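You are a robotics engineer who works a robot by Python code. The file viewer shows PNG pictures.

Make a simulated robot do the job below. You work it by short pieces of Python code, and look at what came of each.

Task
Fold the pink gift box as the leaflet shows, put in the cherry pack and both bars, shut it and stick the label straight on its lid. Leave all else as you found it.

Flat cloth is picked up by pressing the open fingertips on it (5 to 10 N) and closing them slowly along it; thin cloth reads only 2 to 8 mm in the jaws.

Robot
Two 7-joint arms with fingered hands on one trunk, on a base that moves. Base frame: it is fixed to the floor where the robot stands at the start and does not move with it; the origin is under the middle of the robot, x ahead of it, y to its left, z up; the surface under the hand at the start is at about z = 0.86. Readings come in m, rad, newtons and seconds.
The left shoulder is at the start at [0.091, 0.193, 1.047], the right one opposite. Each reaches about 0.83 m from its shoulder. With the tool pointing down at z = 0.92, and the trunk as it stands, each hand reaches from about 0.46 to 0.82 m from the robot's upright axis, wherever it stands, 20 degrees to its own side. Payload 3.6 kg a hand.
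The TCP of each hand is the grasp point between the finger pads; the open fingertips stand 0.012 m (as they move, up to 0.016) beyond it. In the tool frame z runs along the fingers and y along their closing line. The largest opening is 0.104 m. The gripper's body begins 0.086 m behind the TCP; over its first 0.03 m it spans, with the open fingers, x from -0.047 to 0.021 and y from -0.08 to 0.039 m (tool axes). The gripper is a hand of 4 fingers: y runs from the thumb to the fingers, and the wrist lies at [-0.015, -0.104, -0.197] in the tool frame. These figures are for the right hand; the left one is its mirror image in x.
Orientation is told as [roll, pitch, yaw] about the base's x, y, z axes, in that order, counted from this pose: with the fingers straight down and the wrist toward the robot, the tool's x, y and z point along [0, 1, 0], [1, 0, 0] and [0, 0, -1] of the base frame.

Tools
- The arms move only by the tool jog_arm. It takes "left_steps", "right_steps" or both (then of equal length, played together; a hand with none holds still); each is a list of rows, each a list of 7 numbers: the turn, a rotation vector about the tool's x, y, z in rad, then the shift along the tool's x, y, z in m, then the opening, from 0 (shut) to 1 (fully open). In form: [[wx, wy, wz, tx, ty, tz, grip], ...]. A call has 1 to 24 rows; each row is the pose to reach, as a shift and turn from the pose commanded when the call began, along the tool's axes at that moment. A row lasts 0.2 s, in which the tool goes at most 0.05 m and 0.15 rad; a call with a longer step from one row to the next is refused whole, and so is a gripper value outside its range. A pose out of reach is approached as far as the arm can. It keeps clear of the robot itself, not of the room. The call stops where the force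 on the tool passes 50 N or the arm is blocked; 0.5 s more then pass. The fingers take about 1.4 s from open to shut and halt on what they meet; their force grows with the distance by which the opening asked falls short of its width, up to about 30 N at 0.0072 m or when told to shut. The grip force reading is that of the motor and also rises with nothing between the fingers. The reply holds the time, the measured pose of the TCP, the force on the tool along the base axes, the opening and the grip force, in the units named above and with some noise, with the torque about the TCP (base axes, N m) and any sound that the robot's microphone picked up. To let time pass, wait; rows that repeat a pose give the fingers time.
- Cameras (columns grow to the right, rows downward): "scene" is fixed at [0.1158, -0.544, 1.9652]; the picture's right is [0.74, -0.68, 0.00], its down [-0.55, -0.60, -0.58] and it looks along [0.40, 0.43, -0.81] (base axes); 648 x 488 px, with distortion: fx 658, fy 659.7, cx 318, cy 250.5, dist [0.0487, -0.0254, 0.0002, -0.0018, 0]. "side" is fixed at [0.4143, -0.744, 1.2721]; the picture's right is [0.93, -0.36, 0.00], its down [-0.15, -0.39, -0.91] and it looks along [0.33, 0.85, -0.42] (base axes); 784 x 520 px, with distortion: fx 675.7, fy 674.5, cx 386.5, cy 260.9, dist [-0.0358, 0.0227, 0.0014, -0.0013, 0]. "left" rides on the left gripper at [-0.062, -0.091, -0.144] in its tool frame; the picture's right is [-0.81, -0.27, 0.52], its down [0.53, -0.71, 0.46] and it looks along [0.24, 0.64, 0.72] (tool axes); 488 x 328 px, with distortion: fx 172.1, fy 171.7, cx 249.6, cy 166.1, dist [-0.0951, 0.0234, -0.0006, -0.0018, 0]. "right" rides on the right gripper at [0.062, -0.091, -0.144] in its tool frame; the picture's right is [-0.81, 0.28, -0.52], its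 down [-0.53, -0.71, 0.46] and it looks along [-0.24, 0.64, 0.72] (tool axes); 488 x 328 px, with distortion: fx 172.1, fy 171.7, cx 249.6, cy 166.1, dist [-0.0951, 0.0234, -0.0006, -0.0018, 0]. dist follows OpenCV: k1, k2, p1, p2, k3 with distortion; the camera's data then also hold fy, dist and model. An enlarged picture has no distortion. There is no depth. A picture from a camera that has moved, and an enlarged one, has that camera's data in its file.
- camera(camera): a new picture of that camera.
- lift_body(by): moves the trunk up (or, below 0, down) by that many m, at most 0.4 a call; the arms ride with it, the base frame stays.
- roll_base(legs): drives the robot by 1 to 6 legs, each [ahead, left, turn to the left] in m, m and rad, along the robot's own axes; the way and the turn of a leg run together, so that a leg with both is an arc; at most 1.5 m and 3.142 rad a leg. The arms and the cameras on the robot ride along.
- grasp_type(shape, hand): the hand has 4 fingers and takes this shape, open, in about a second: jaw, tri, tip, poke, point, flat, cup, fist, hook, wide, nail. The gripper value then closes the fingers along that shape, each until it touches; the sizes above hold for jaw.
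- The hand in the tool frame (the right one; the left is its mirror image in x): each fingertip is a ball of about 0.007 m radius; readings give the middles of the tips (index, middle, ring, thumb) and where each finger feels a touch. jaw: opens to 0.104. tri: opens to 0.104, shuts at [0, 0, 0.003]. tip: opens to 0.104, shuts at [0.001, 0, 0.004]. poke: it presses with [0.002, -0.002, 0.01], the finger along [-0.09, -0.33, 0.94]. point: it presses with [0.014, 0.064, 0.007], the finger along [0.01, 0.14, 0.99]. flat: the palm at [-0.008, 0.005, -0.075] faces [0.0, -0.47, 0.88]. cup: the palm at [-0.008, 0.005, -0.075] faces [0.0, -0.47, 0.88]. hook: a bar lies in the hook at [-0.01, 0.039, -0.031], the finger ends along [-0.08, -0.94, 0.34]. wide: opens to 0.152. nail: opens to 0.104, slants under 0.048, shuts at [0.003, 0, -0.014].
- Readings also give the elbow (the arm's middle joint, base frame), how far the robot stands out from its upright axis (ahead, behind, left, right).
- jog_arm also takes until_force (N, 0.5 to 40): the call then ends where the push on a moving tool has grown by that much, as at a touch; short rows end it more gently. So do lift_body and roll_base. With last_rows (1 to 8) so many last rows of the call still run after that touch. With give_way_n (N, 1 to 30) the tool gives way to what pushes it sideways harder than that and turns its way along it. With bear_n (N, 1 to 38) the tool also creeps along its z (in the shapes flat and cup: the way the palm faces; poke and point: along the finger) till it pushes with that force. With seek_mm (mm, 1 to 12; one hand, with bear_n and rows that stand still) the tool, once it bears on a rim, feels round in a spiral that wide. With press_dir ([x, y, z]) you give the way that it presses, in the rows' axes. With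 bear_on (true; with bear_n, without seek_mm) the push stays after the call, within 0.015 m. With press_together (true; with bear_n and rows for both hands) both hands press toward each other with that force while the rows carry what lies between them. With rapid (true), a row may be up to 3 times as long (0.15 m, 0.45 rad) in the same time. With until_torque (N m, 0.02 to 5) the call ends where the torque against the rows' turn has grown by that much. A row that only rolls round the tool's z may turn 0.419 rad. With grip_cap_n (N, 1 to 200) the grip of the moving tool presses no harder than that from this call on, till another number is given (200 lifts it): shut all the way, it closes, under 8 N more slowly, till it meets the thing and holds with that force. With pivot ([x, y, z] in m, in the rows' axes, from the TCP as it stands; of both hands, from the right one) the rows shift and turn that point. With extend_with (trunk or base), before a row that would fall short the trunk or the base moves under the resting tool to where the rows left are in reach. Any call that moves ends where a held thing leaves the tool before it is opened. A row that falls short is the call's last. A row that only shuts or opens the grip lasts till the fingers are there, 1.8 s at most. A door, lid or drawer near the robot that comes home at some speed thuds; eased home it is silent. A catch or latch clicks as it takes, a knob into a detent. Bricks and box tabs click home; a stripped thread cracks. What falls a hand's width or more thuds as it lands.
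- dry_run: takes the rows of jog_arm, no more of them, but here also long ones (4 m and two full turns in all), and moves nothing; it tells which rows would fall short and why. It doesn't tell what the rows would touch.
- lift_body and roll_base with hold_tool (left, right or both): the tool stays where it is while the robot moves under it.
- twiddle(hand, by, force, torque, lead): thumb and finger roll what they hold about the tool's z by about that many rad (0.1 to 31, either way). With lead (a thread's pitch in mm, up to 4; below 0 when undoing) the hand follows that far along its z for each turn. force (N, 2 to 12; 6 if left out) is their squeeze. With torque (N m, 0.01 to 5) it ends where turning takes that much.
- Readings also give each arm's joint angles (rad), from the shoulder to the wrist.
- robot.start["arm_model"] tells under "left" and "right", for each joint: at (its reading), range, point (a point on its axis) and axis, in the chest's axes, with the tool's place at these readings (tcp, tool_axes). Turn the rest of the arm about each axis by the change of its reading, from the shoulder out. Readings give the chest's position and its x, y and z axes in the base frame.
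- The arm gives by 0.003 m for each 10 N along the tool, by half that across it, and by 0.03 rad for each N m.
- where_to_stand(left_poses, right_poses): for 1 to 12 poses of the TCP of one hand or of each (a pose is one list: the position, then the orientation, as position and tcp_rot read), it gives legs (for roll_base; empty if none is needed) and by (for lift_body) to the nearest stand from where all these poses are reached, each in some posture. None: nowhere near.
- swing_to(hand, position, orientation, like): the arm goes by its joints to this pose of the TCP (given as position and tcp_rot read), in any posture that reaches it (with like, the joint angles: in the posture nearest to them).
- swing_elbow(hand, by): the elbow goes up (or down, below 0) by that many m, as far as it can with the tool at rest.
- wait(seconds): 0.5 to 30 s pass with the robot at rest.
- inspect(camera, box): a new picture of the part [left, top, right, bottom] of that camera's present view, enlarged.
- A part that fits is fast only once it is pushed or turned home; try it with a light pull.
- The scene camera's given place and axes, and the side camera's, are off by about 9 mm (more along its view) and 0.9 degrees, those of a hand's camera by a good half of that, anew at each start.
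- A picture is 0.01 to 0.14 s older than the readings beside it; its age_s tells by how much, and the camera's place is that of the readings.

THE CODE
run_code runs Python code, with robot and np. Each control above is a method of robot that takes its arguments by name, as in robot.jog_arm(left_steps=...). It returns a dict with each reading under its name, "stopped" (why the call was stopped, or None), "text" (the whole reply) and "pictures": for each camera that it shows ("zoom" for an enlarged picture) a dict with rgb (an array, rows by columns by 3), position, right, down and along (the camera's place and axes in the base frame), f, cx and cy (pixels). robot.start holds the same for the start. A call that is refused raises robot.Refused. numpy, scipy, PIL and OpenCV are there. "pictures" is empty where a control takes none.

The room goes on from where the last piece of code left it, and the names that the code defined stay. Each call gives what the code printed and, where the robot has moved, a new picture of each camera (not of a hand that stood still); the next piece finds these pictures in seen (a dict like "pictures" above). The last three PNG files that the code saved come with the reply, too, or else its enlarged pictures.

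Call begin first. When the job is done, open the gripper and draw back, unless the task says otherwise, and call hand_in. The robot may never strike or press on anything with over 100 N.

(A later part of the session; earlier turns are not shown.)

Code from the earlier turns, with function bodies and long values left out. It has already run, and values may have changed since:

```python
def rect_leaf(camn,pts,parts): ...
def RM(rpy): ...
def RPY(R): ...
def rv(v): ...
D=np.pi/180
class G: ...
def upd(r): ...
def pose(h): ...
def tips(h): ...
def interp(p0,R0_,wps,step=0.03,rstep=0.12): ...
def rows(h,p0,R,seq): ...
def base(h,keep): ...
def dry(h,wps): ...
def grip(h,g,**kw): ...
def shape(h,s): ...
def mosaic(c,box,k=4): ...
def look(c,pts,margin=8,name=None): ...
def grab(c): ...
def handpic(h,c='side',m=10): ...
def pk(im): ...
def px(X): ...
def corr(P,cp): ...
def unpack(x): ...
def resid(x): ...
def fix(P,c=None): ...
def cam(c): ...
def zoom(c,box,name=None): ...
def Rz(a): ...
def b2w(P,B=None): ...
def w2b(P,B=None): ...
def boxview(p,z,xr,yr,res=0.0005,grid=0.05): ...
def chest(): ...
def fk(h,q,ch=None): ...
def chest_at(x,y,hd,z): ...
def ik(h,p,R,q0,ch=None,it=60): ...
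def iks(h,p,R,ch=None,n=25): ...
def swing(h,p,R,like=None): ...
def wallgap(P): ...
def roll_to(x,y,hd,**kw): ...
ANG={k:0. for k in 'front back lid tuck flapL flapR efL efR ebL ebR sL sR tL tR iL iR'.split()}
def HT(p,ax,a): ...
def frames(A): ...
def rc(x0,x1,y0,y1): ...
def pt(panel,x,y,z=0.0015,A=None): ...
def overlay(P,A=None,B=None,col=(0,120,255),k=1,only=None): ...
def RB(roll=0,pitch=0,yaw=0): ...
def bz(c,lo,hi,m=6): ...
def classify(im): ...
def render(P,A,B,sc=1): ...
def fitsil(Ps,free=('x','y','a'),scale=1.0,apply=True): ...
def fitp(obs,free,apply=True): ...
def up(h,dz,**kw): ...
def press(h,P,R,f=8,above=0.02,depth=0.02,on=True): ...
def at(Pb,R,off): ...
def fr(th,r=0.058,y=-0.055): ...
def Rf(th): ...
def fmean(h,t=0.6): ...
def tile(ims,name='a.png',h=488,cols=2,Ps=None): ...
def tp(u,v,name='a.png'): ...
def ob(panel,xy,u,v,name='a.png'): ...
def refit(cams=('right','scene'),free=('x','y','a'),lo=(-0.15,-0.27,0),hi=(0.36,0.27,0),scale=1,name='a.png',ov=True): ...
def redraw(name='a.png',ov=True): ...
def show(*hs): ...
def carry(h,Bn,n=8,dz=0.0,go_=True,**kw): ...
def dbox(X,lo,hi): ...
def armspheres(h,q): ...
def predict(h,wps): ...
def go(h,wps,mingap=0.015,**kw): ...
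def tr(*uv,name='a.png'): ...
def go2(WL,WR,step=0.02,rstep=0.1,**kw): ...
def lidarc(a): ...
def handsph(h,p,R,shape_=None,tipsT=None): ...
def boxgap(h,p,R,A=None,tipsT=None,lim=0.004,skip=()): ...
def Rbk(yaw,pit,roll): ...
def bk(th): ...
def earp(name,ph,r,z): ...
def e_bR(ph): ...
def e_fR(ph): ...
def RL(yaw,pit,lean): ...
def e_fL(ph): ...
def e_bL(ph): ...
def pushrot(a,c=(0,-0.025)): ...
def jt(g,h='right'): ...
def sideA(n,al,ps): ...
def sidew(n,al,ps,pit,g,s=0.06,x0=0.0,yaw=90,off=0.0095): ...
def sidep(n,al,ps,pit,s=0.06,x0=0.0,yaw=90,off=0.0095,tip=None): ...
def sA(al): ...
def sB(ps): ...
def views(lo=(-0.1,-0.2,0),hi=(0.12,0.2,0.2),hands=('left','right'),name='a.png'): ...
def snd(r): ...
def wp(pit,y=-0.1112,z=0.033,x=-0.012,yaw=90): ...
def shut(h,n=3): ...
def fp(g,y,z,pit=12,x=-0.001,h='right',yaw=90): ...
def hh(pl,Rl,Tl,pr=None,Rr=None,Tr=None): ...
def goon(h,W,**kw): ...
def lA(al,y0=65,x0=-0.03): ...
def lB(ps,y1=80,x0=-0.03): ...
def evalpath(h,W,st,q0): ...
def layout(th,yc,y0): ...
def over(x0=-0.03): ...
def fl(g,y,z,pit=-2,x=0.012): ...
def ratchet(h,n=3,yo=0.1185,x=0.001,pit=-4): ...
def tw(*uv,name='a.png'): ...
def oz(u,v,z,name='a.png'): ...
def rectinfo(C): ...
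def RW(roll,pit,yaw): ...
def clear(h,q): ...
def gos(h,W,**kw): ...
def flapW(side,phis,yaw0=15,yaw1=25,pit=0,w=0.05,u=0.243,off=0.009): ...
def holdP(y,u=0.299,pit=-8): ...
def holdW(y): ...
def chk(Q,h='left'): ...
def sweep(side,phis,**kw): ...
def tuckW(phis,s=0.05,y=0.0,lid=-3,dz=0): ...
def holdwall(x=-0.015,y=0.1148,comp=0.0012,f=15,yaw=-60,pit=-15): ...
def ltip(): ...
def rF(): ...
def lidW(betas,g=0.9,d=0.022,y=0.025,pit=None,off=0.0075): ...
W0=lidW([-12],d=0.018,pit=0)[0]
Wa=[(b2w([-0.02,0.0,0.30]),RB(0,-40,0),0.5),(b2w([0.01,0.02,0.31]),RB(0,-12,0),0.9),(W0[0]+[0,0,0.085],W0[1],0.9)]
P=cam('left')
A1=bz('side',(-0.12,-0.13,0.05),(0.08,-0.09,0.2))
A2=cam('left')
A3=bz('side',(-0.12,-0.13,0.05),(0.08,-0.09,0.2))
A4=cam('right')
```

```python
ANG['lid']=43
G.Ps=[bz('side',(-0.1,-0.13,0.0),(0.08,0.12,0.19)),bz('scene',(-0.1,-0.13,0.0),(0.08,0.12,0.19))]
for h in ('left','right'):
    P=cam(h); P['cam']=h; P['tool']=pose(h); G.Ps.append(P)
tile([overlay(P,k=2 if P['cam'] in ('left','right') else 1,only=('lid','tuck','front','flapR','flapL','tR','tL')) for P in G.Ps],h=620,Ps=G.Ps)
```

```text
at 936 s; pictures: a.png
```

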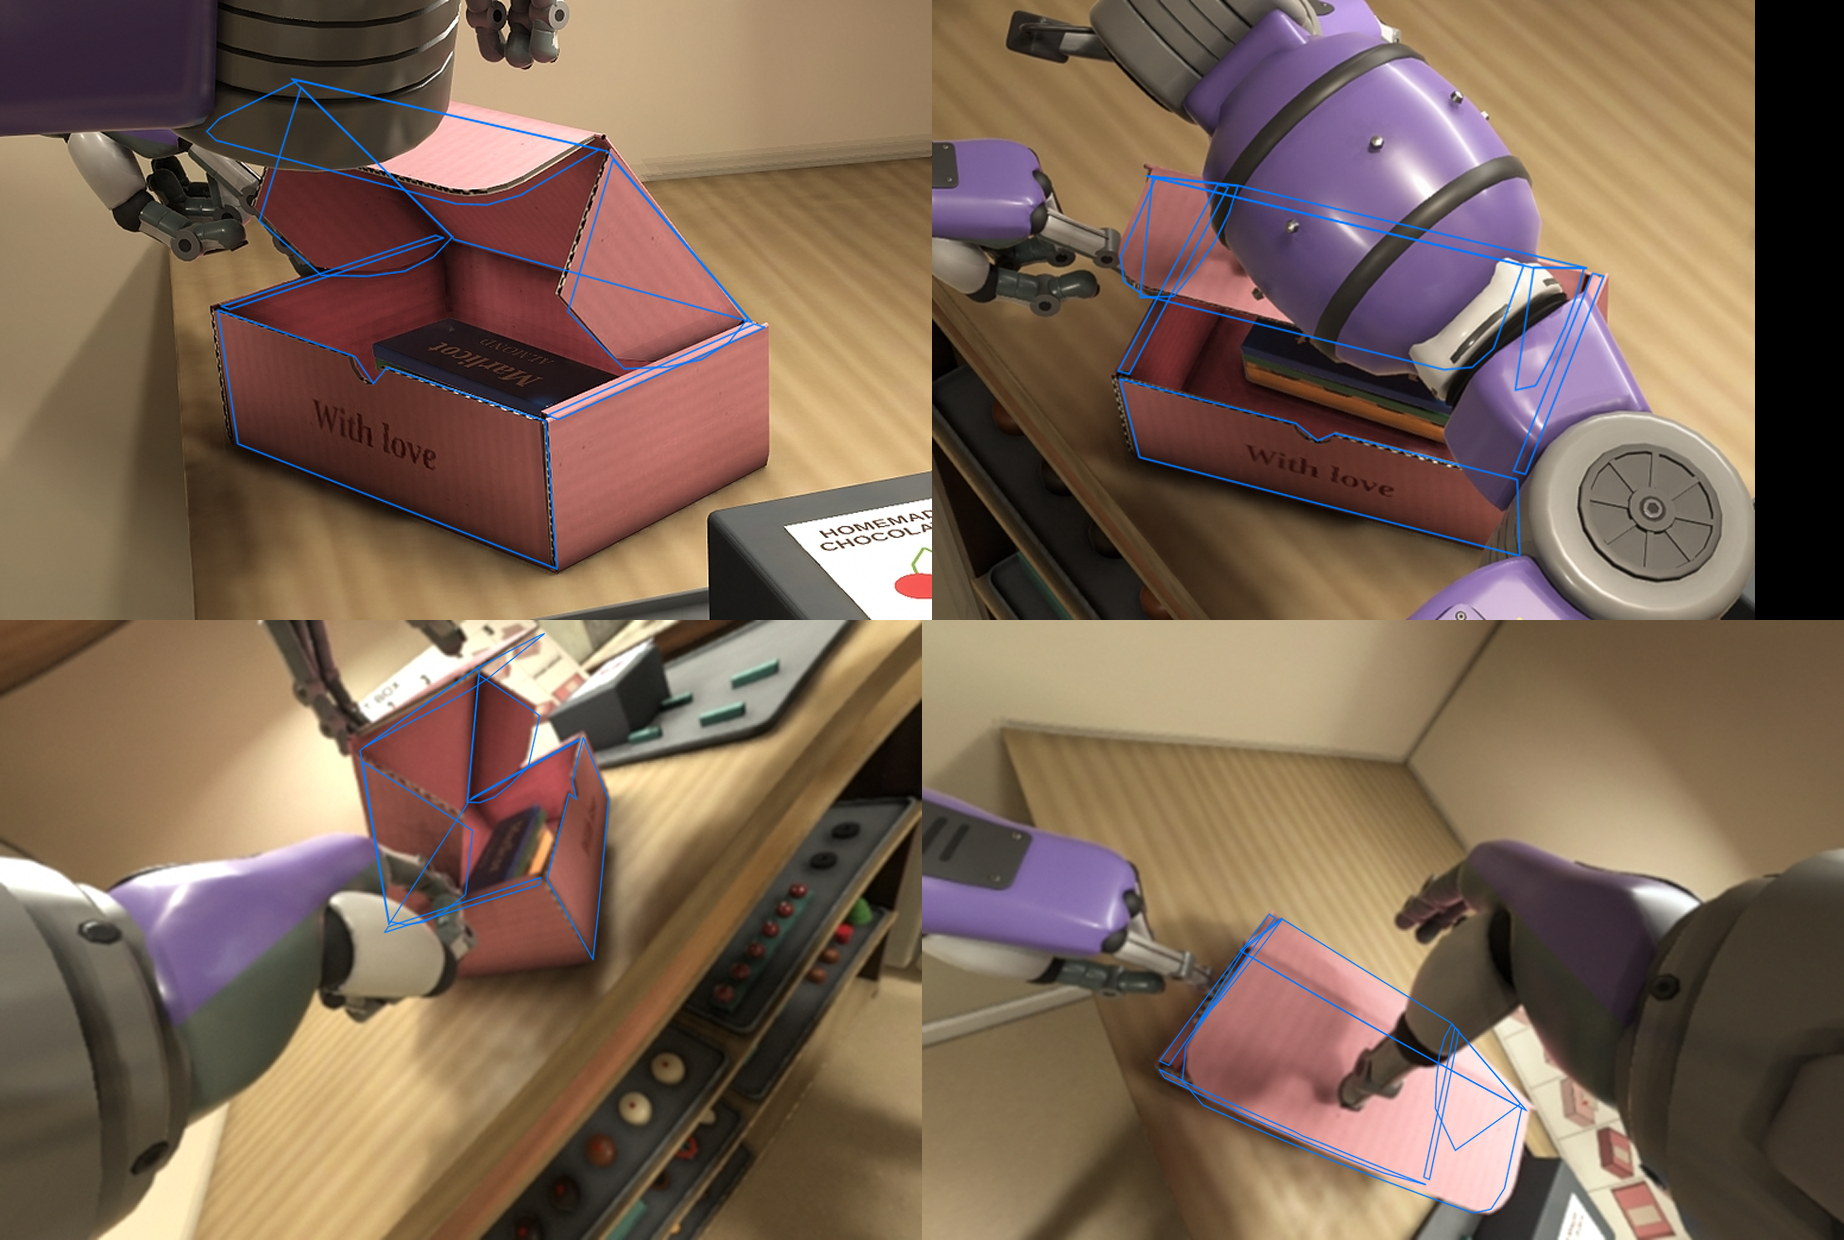

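```python
G.hz={'lid':0.0015,'tuck':0.0015}
def HT2(p,ax,a,z):
    T=np.eye(4); R=rv(np.array(ax,float)*a*D); p=np.array([p[0],p[1],z]); T[:3,:3]=R; T[:3,3]=p-R@p; return T
_frames0=frames
def frames(A):
    T=_frames0(A)
    T['lid']=T['back']@HT2((0.147,0),(0,-1,0),A['lid'],G.hz['lid']); T['tuck']=T['lid']@HT2((0.2925,0),(0,-1,0),A['tuck'],G.hz['tuck'])
    for n,s in (('L',1),('R',-1)): T['flap'+n]=T['lid']@HT((0,s*0.104),(s,0,0),A['flap'+n])
    return T
obs=[ob('lid',(0.2925,-0.105),605,138),ob('flapR',(0.263,-0.169),559,294),ob('flapR',(0.212,-0.169),617,360),ob('flapR',(0.286,-0.104),606,149),
 ob('tuck',(0.355,-0.093),478,191),ob('front',(-0.148,-0.113),543,416),ob('front',(-0.148,0.113),223,311),ob('front',(-0.075,-0.113),553,569),ob('lid',(0.2925,0.105),1146,167),ob('front',(-0.148,0.113),1122,377),ob('front',(-0.137,0),1314,443),ob('front',(-0.137,0),371,382)]
for hz in (0.0015,0.003,0.005,0.007):
    G.hz['lid']=hz; print(hz); fitp(obs,['x','y','a','lid','tuck','flapR'],apply=False)
```

```text
0.0015
fit B [0.6124 0.1703] 30.0 {'lid': np.float64(41.2), 'tuck': np.float64(57.5), 'flapR': np.float64(92.9)} res [ 2.2  3.9 -0.1  5.2 -2.1  0.7  6.   1.9  5.8 -1.1 -3.1  3.9 -4.9 -2.5 -2.  -0.4  0.3 -2.1 -4.1 -1.3 -0.7 -2.9 -1.   0.2]
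0.003
fit B [0.6126 0.17  ] 30.0 {'lid': np.float64(41.5), 'tuck': np.float64(57.6), 'flapR': np.float64(92.6)} res [ 1.5  3.3 -0.1  5.  -1.8  0.2  5.3  1.3  5.  -0.9 -2.7  4.  -4.5 -2.4 -1.6 -0.3  0.1 -1.8 -3.6 -1.3 -0.3 -2.8 -0.5  0.3]
0.005
fit B [0.6129 0.1696] 29.9 {'lid': np.float64(41.8), 'tuck': np.float64(57.7), 'flapR': np.float64(92.3)} res [ 0.5  2.5 -0.1  4.7 -1.5 -0.4  4.3  0.4  3.9 -0.8 -2.2  4.3 -3.9 -2.3 -1.1 -0.  -0.  -1.4 -3.  -1.3  0.3 -2.7  0.   0.5]
0.007
fit B [0.6132 0.1692] 29.9 {'lid': np.float64(42.2), 'tuck': np.float64(57.9), 'flapR': np.float64(91.9)} res [-0.6  1.6 -0.1  4.3 -1.1 -1.1  3.4 -0.5  2.8 -0.6 -1.6  4.5 -3.3 -2.2 -0.5  0.2 -0.2 -0.9 -2.4 -1.2  0.9 -2.6  0.6  0.6]
at 936 s; pictures: none, as the robot has not moved
```

```python
G.hz={'lid':0.004,'tuck':0.003}
fitp(obs,['x','y','a','lid','tuck','flapR'])
from scipy.optimize import brentq
def twoW(b,ph,s,g=0.52,y=0.02,gapT=0.0,gapF=0.0,rb=0.0068):
    A={**ANG,'lid':b,'tuck':ph}; T=jt(g); th=T[3]*[0,1,1]; fi=T[0]*[0,1,1]
    Pt=pt('tuck',0.2925+s,y,-rb-gapT,A=A); Ti=np.linalg.inv(frames(A)['lid'])
    def f(pit):
        R=RM(np.array([0,pit,0])*D); return Ti@np.r_[Pt+R@(fi-th),1]
    pit=brentq(lambda a:f(a)[2]+rb+gapF,-60,45)
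    p,R=at(Pt,RB(0,pit,0),th)
    return (p,R,g),pit,0.2925-f(pit)[0]
PATH=[(42,58,0.047),(52,60,0.047),(54,68,0.047),(55,78,0.047),(56,90,0.046),(57,100,0.045),(59,106,0.044),(64,107,0.043),(68,104,0.042)]
W=[]
for b,ph,s in PATH:
    w,pit,d=twoW(b,ph,s); W.append(w); A={'lid':b,'tuck':ph}
    print(b,ph,'pit',round(pit,1),'d',round(d,3),'tcp',np.round(w2b(w[0]),3),'tip',np.round(pt('tuck',0.36,0,0,A=A),4)[[0,2]],{k:v for k,v in boxgap('right',*w[:2],A=A,tipsT=jt(0.52),lim=0.004).items() if not k[1].startswith('tip')},hh(*pose('left'),None,*w[:2],jt(0.52)))
print(predict('right',[(W[0][0]+[0,0,0.03],W[0][1])]+W)); print('wall inner top',pt('front',-0.148,0.05,0.003))
```

```text
fit B [0.6128 0.1698] 30.0 {'lid': np.float64(41.6), 'tuck': np.float64(58.1), 'flapR': np.float64(92.5)} res [ 1.3  2.7  0.1  4.5 -1.6 -0.3  5.1  0.6  2.9 -0.5 -2.1  4.1 -4.2 -2.3 -1.  -0.2  0.1 -1.6 -3.3 -1.1  0.1 -2.8 -0.1  0.4]
42 58 pit 7.7 d 0.02 tcp [-0.035  0.02   0.183] tip [-0.0893  0.1752] {('lid', 'f1'): 4} (110, 'f0', 'tip0')
52 60 pit -3.5 d 0.02 tcp [-0.052  0.02   0.162] tip [-0.1038  0.1432] {('lid', 'f1'): 3} (100, 'f0', 'tip0')
54 68 pit -10.3 d 0.021 tcp [-0.054  0.02   0.154] tip [-0.1022  0.1284] {('lid', 'f1'): 3} (98, 'f0', 'tip0')
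55 78 pit -16.3 d 0.024 tcp [-0.053  0.02   0.147] tip [-0.0964  0.1157] {('lid', 'f1'): 2} (96, 'f0', 'tip0')
56 90 pit -20.1 d 0.031 tcp [-0.048  0.02   0.139] tip [-0.0868  0.1031] {('lid', 'f1'): 2} (94, 'f0', 'tip0')
57 100 pit -21.1 d 0.039 tcp [-0.043  0.02   0.132] tip [-0.0772  0.0942] {('lid', 'f1'): 2} (91, 'f0', 'tip0')
59 106 pit -21.7 d 0.045 tcp [-0.04   0.02   0.126] tip [-0.0712  0.0864] {('lid', 'f1'): 2} (89, 'f0', 'tip0')
64 107 pit -25.4 d 0.047 tcp [-0.043  0.02   0.116] tip [-0.0706  0.0735] {('lid', 'f1'): 2} (85, 'f0', 'tip0')
68 104 pit -28.2 d 0.045 tcp [-0.047  0.02   0.109] tip [-0.0738  0.064 ] {('lid', 'f1'): 2} (83, 'f0', 'tip0')
{'ok': True, 'near': 'tray', 'gap': 0.108, 'margin': 0.32, 'q': array([ 1.61,  0.58, -1.47,  2.13,  0.09, -1.43,  1.42]), 'elb': array([ 0.48, -0.22,  1.08])}
wall inner top [-0.0751  0.05    0.0745]
at 936 s; pictures: none, as the robot has not moved
```

```python
w0,_,_=twoW(41.6,58,0.047,gapT=0.006,gapF=0.006)
p,R=pose('right')
gos('right',[(w0[0]+[0,0,0.025],w0[1],0.52)]); gos('right',[w0]*2); print(G.st['right_fingertips']); rF()
def run2(path,**kw):
    W=[twoW(*a,**kw)[0] for a in path]; r=go('right',W+[W[-1]],step=0.004,rstep=0.05); rF(); print(snd(r)); ANG['lid'],ANG['tuck']=path[-1][:2]; return r
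def pics(only=('lid','tuck','front')):
    G.Ps=[bz('side',(-0.11,-0.12,0.04),(0.02,0.05,0.17)),bz('scene',(-0.11,-0.12,0.03),(0.05,0.12,0.17)),look('left',b2w([[-0.11,0.1,0.05],[-0.03,0.1,0.17],[-0.11,-0.1,0.05],[-0.03,-0.1,0.17]]))]
    P=cam('right'); P['cam']='right'; P['tool']=pose('right'); G.Ps.append(P)
    tile([overlay(P,k=2 if i==3 else 1,only=only) if only else P['rgb'] for i,P in enumerate(G.Ps)],h=560,Ps=G.Ps)
run2([(42,58,0.047),(47,59,0.047),(52,60,0.047),(54,68,0.047),(55,78,0.047)])
run2([(55.5,84,0.047),(56,90,0.046),(57,100,0.045)])
pics()
```

```text
R box [-0.0354  0.0194  0.2176] rpyB [0.3 4.7 0.3] F [-0.1, 0.8, -1.0] w 0.0609 gf 0.5 elb [ 0.5  -0.16  1.18] q [ 1.96  0.39 -1.19  1.68  1.04 -1.65  1.01] touch None
R box [-0.034   0.0188  0.1918] rpyB [ 0.3  5.2 -0.2] F [0.8, -0.3, 1.3] w 0.0534 gf 0.1 elb [ 0.5  -0.16  1.16] q [ 1.92  0.4  -1.21  1.69  1.   -1.63  1.03] touch None
[[0.0055, 0.0342, 0.0045], [-0.0113, 0.0341, 0.0042], [-0.0282, 0.0348, -0.0006], [-0.0001, -0.0336, 0.0029]]
   RF box [ 0.5 -0.7  1.3] None
ltip [-0.0157  0.1149  0.0803] [-0.7 -0.  15.1]
R box [-0.0548  0.0208  0.1483] rpyB [ -0.1 -16.1  -0. ] F [-1.7, -0.7, 0.5] w 0.0547 gf 0.0 elb [ 0.49 -0.21  1.12] q [ 1.77  0.54 -1.35  2.09  0.52 -1.52  1.3 ] touch [None, None, None, [-0.0002, -0.0335, 0.0087]]
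   RF box [-1.8  0.2  0.5] None
ltip [-0.0164  0.1154  0.0809] [ 0.1 -1.  14.8]
[]
R box [-0.0419  0.0206  0.1313] rpyB [ -0.2 -21.    0.2] F [-3.2, -1.9, 2.3] w 0.0537 gf 0.0 elb [ 0.49 -0.21  1.1 ] q [ 1.71  0.55 -1.39  2.08  0.35 -1.46  1.33] touch [None, None, None, [-0.0005, -0.0305, 0.0075]]
   RF box [-3.7 -0.   2.3] None
ltip [-0.0161  0.1154  0.0807] [ 0.8  0.1 14.7]
[]
at 944 s; pictures: scene, right, left, side, a.png
```

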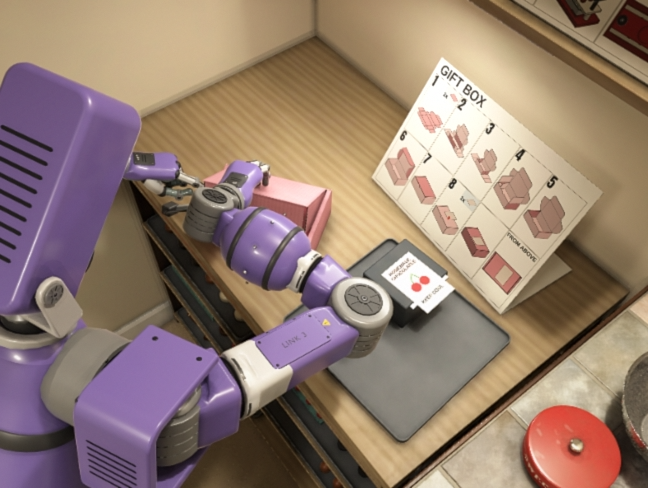

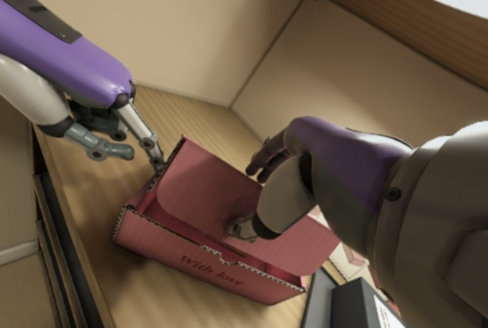

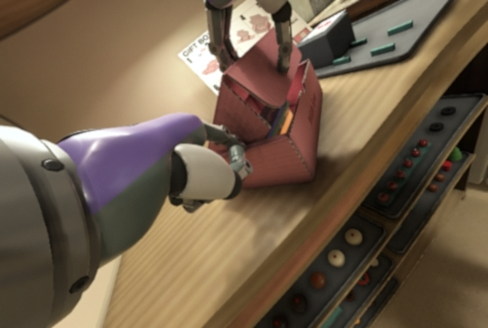

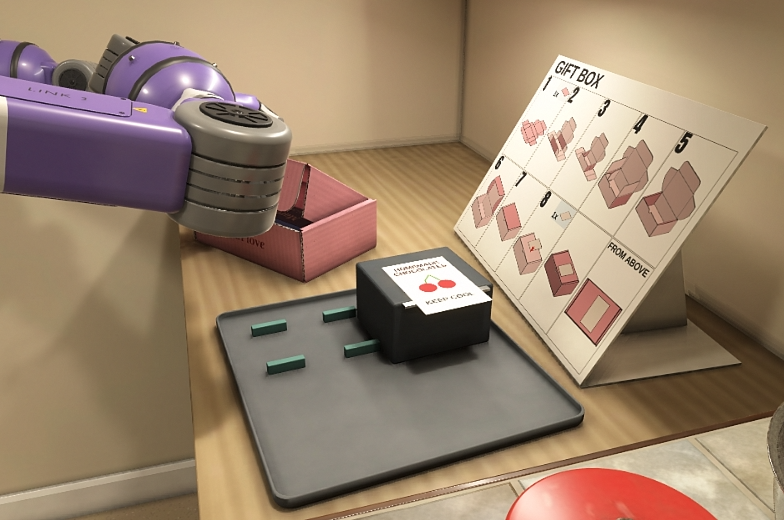

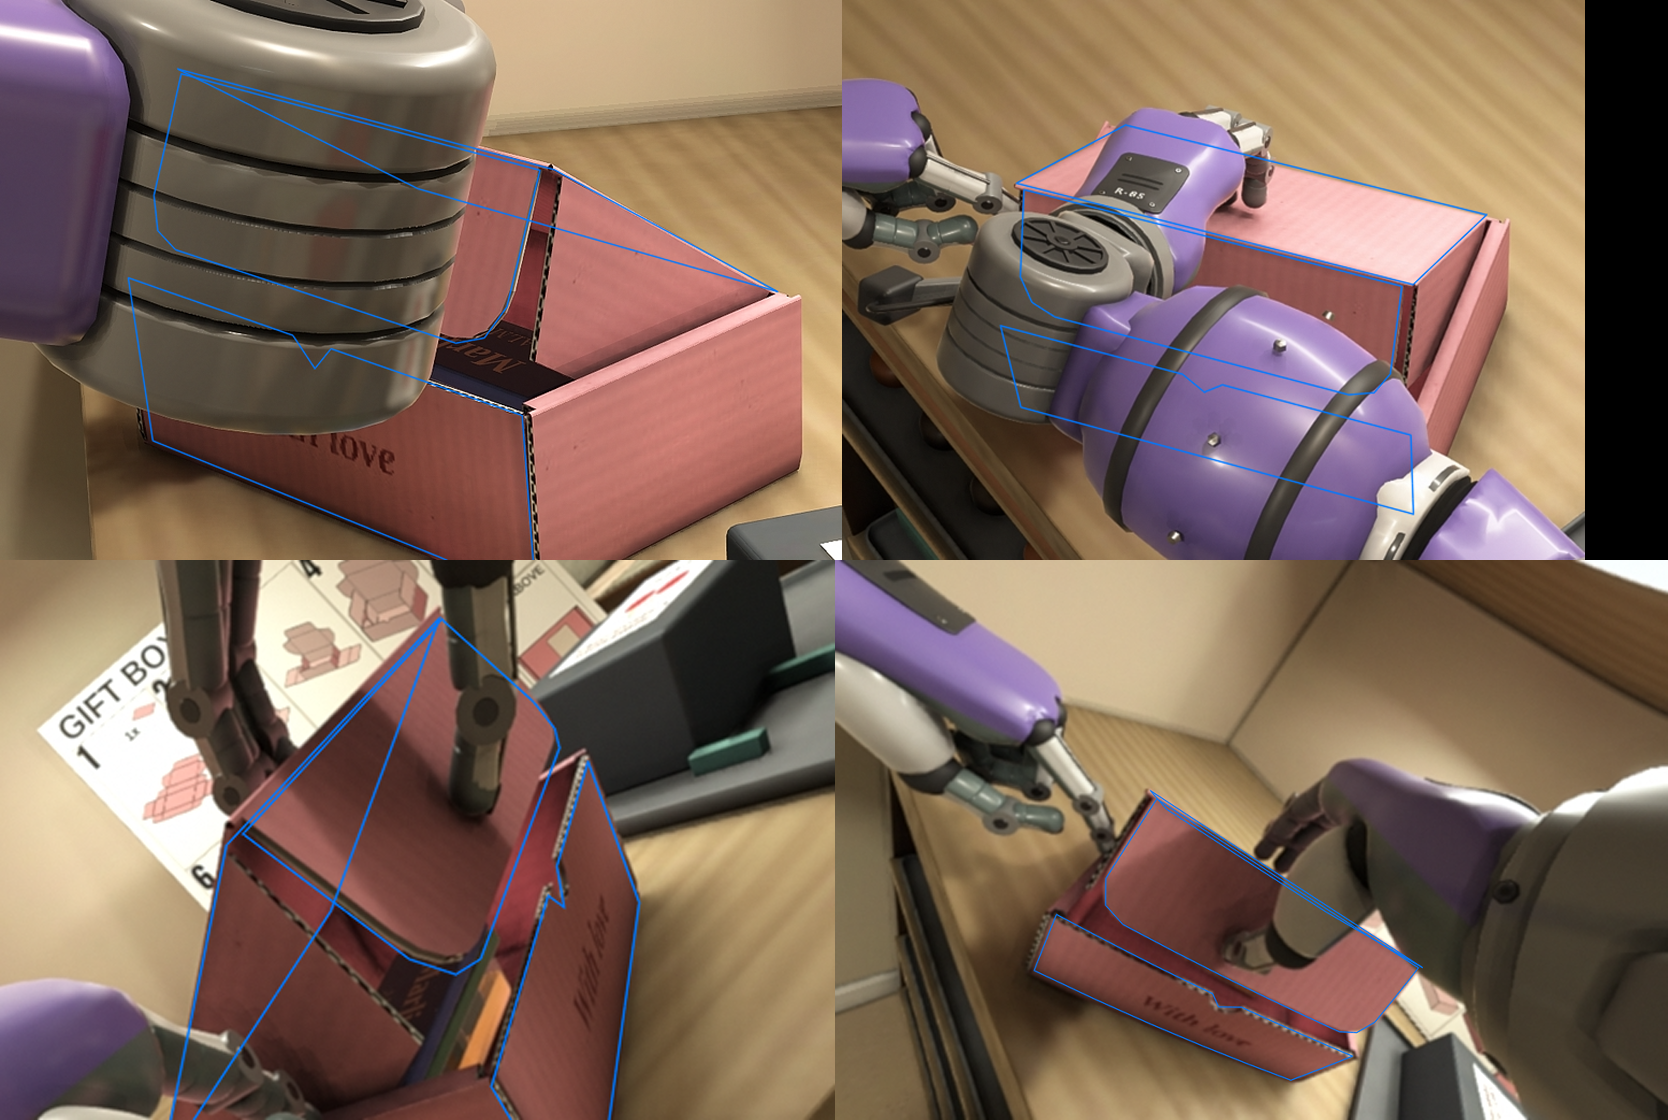

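```python
run2([(58,105,0.044),(60,109,0.043),(62,109,0.043),(64,109,0.043)])
pics()
```

```text
R box [-0.0421  0.019   0.1164] rpyB [ -0.2 -25.4   0.2] F [-3.1, -0.7, 2.1] w 0.054 gf 0.0 elb [ 0.48 -0.22  1.1 ] q [ 1.66  0.57 -1.45  2.1   0.2  -1.42  1.39] touch [None, None, None, [-0.0002, -0.0303, 0.0079]]
   RF box [-3.   0.9  2.1] None
ltip [-0.0162  0.1167  0.0805] [ 0.6 -0.1 15.1]
[]
at 946 s; pictures: scene, right, left, side, a.png
```

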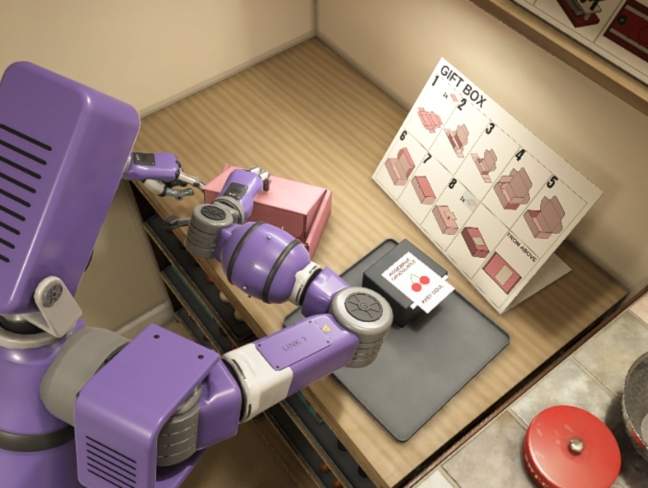

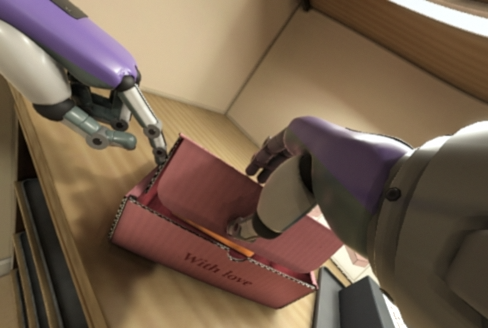

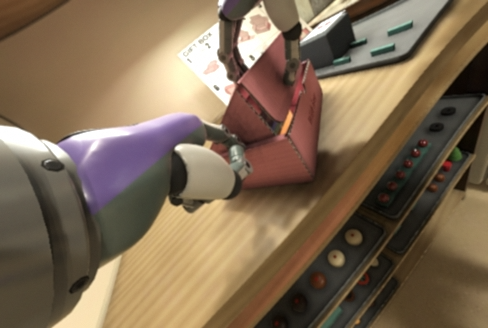

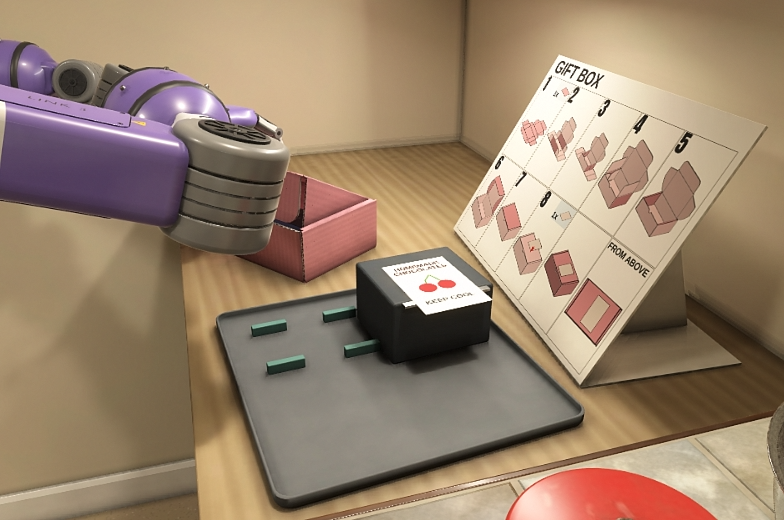

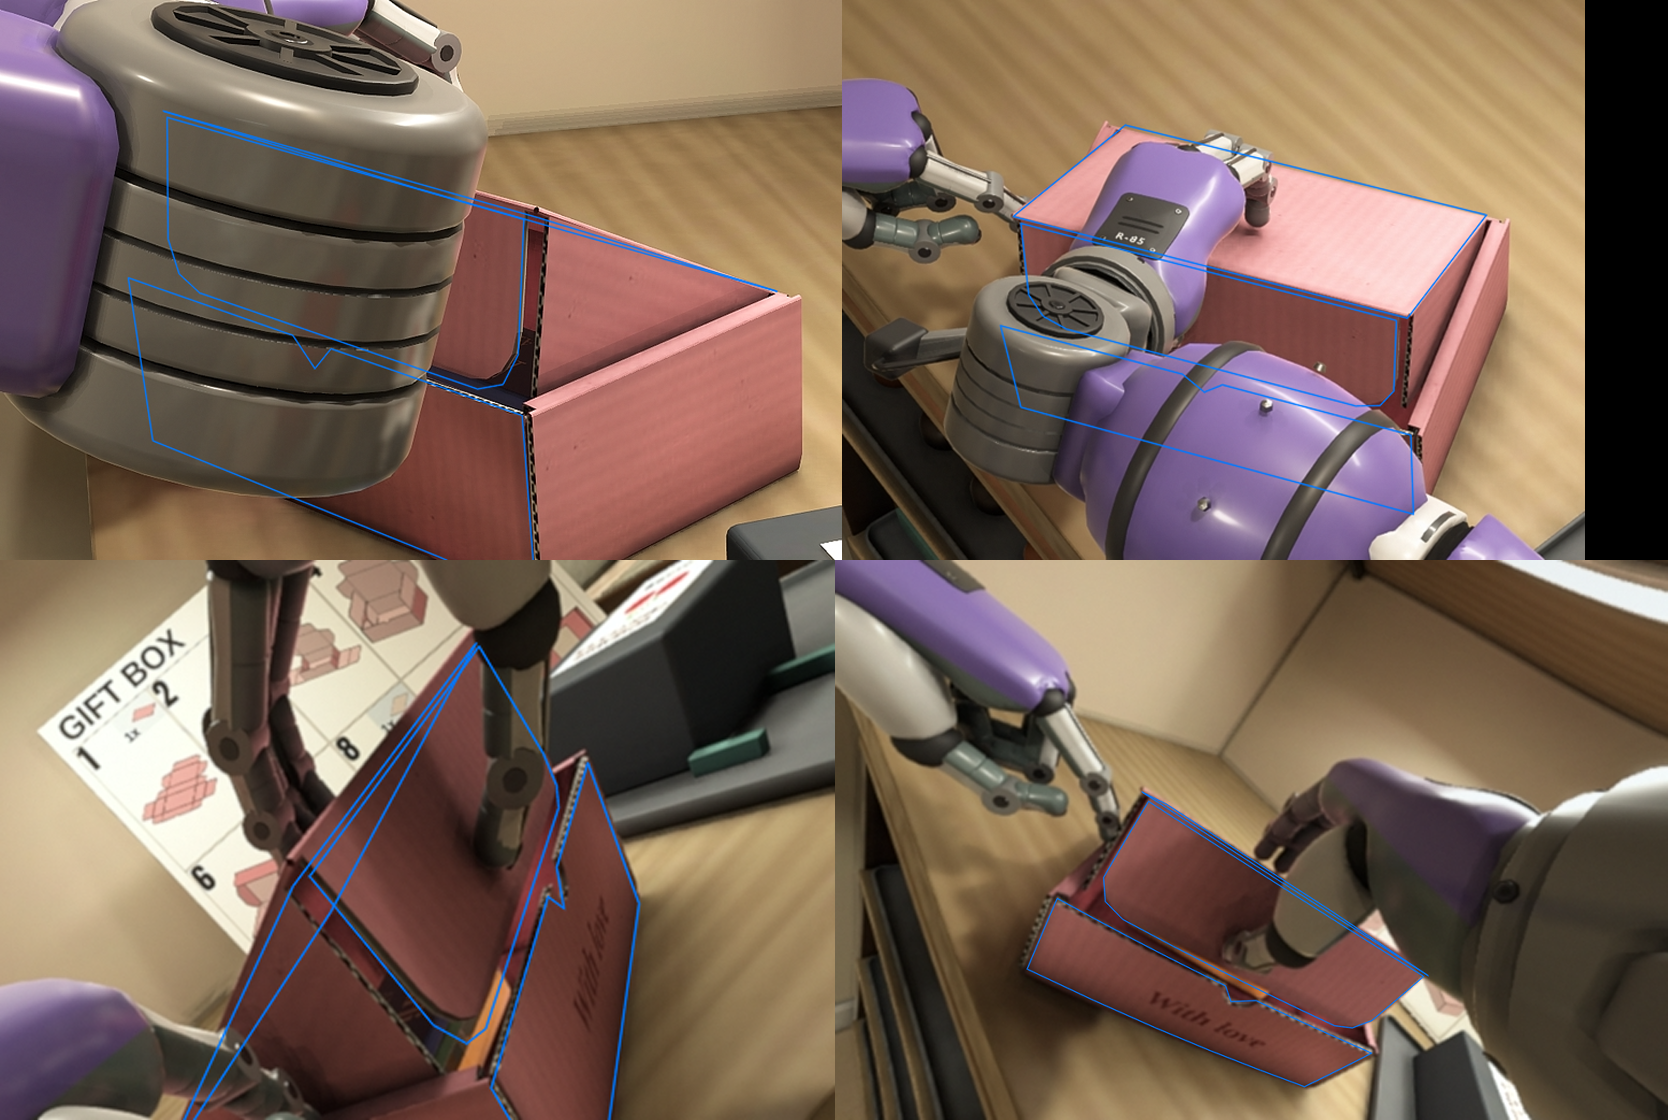

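```python
print(w2b(twoW(70,105,0.040)[0][0]+twoW(70,105,0.040)[0][1]@jt(0.52)[3]))
run2([(66,108,0.042),(68,106.5,0.041),(70,105,0.040)])
pics()
```

```text
[-0.0763  0.02    0.0868]
R box [-0.044   0.02    0.1047] rpyB [  0.  -27.7  -0.1] F [-0.7, -1.5, 1.2] w 0.0545 gf 0.0 elb [ 0.48 -0.22  1.08] q [ 1.62  0.57 -1.47  2.11  0.1  -1.42  1.43] touch [[0.0058, 0.0301, 0.008], [-0.0111, 0.0298, 0.0065], None, [-0.0015, -0.0301, 0.0061]]
   RF box [-1.4 -0.9  1.2] None
ltip [-0.0157  0.1152  0.0804] [-0.5  0.2 14.8]
[]
at 948 s; pictures: scene, right, left, side, a.png
```

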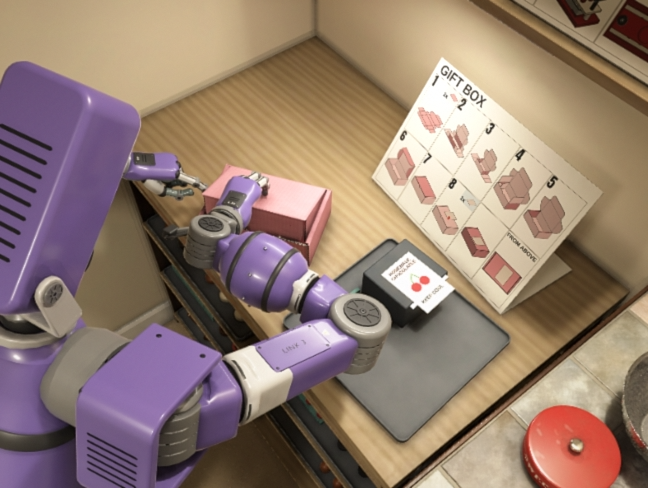

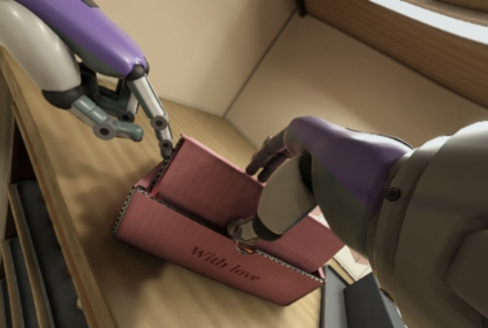

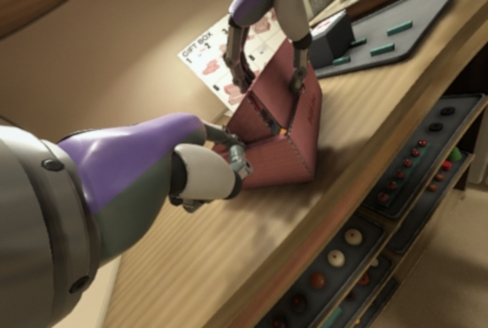

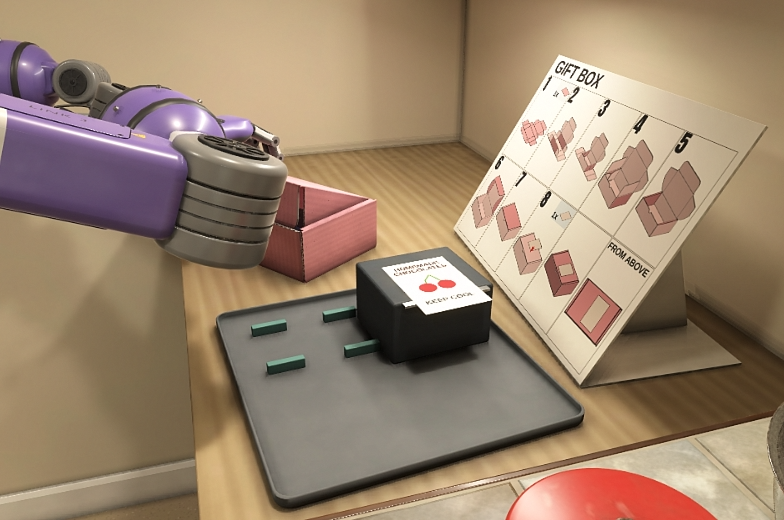

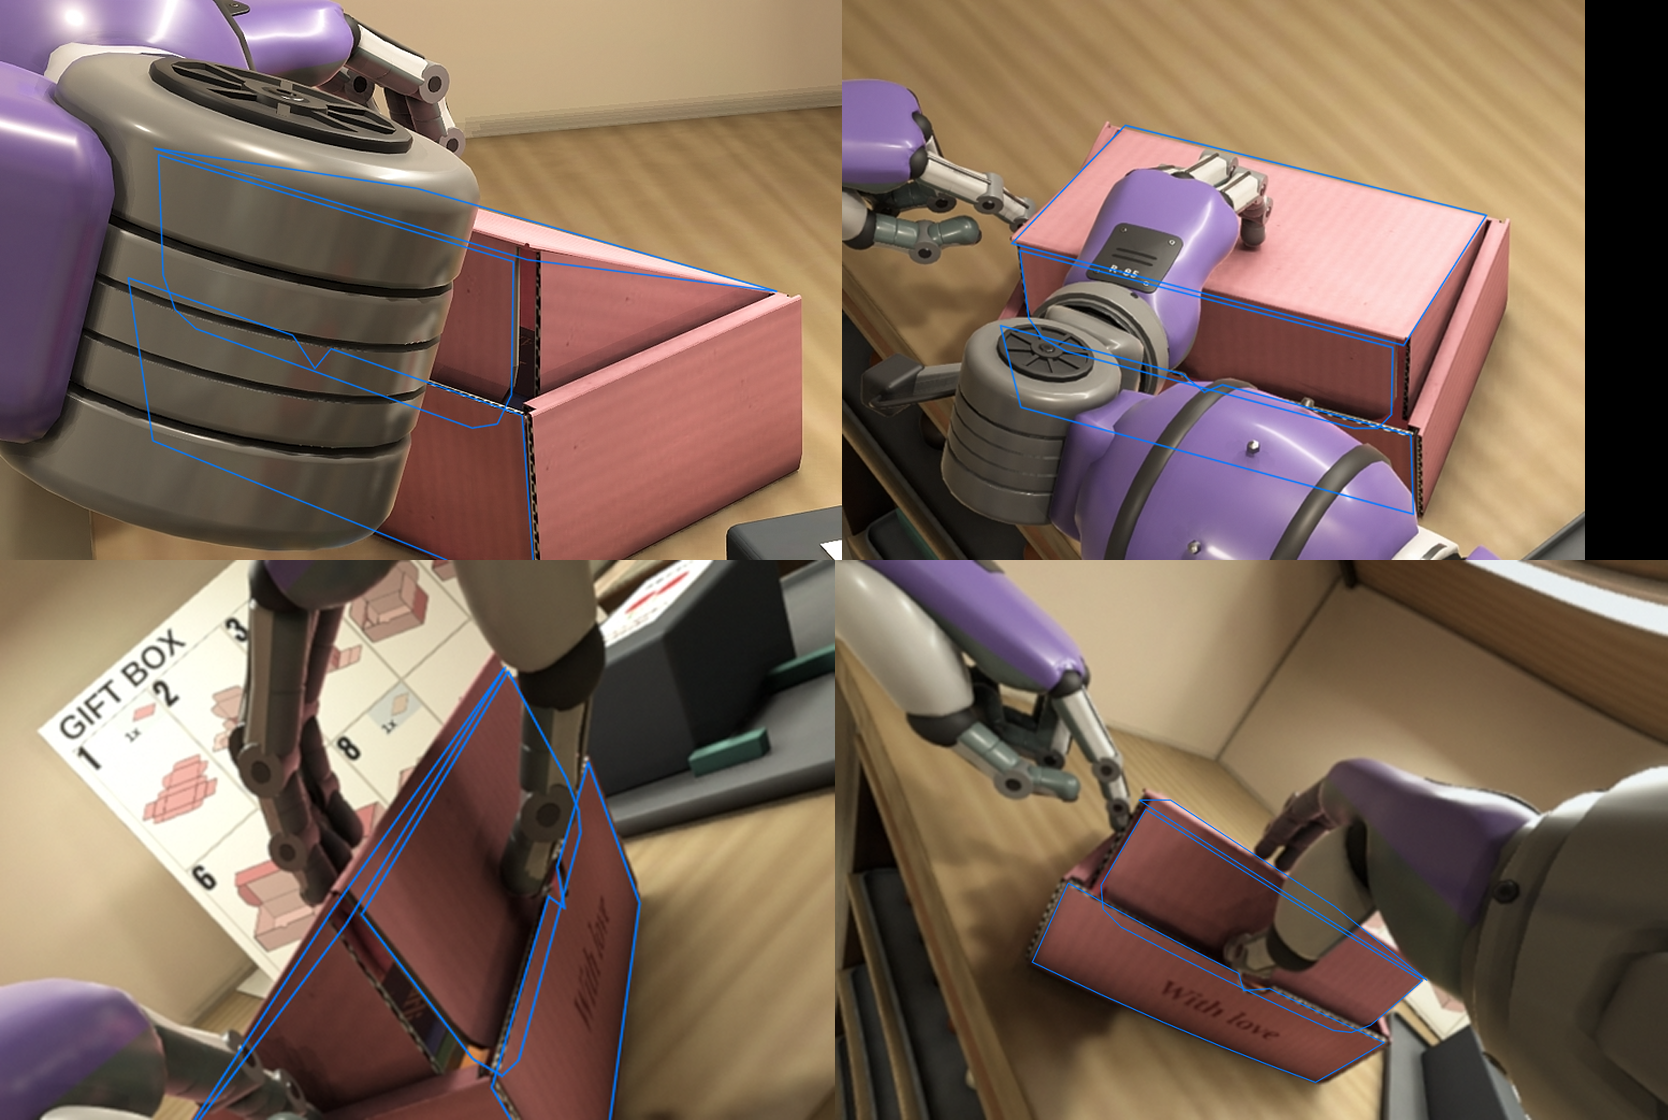

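```python
def fW(b,pit,g=0.52,d=0.043,y=0.02,off=0.0068):
    f=jt(g)[0]*[0,1,1]
    return (*at(pt('lid',0.2925-d,y,-off,A={'lid':b}),RB(0,pit,0),f),g)
print(np.round(w2b(fW(70,-27.7)[0]),4))
W=[fW(70,-27.7),fW(71,-20),fW(72,-12),fW(73,-5)]
r=go('right',W,step=0.004,rstep=0.05); rF()
for bb in ([76,79],[82,85]):
    r=go('right',[fW(b,-5,d=0.041) for b in bb]+[fW(bb[-1],-5,d=0.041)],step=0.003); rF(); print(snd(r))
ANG['lid']=85; ANG['tuck']=92
pics()
```

```text
[-0.0507  0.02    0.1069]
R box [-0.0561  0.0198  0.1172] rpyB [ 0.1 -5.4  0.1] F [0.6, 0.4, 3.1] w 0.0535 gf 0.1 elb [ 0.49 -0.2   1.12] q [ 1.74  0.51 -1.33  1.96  0.68 -1.5   1.22] touch [None, [-0.0109, 0.0324, 0.0118], None, None]
   RF box [0.7 0.  3.1] None
ltip [-0.0156  0.1151  0.0805] [-0.2 -0.9 16. ]
R box [-0.0608  0.021   0.1034] rpyB [-0.1 -5.   0.2] F [0.3, 1.0, 2.0] w 0.0533 gf 0.0 elb [ 0.49 -0.2   1.11] q [ 1.73  0.52 -1.36  1.97  0.66 -1.49  1.24] touch [None, [-0.0092, 0.0329, 0.0125], None, None]
   RF box [0.8 0.7 2. ] None
ltip [-0.016   0.1154  0.0802] [-0.5 -0.2 15.2]
[]
R box [-0.0643  0.0193  0.0948] rpyB [ 0.3 -5.1 -0.5] F [-0.1, -0.7, 2.0] w 0.0545 gf 0.0 elb [ 0.49 -0.2   1.11] q [ 1.71  0.52 -1.37  1.98  0.63 -1.48  1.26] touch [None, [-0.0116, 0.0332, 0.0111], None, None]
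   RF box [-0.4 -0.6  2. ] None
ltip [-0.0156  0.1152  0.0801] [-0.1 -0.  14.9]
[]
at 953 s; pictures: scene, right, side, a.png
```

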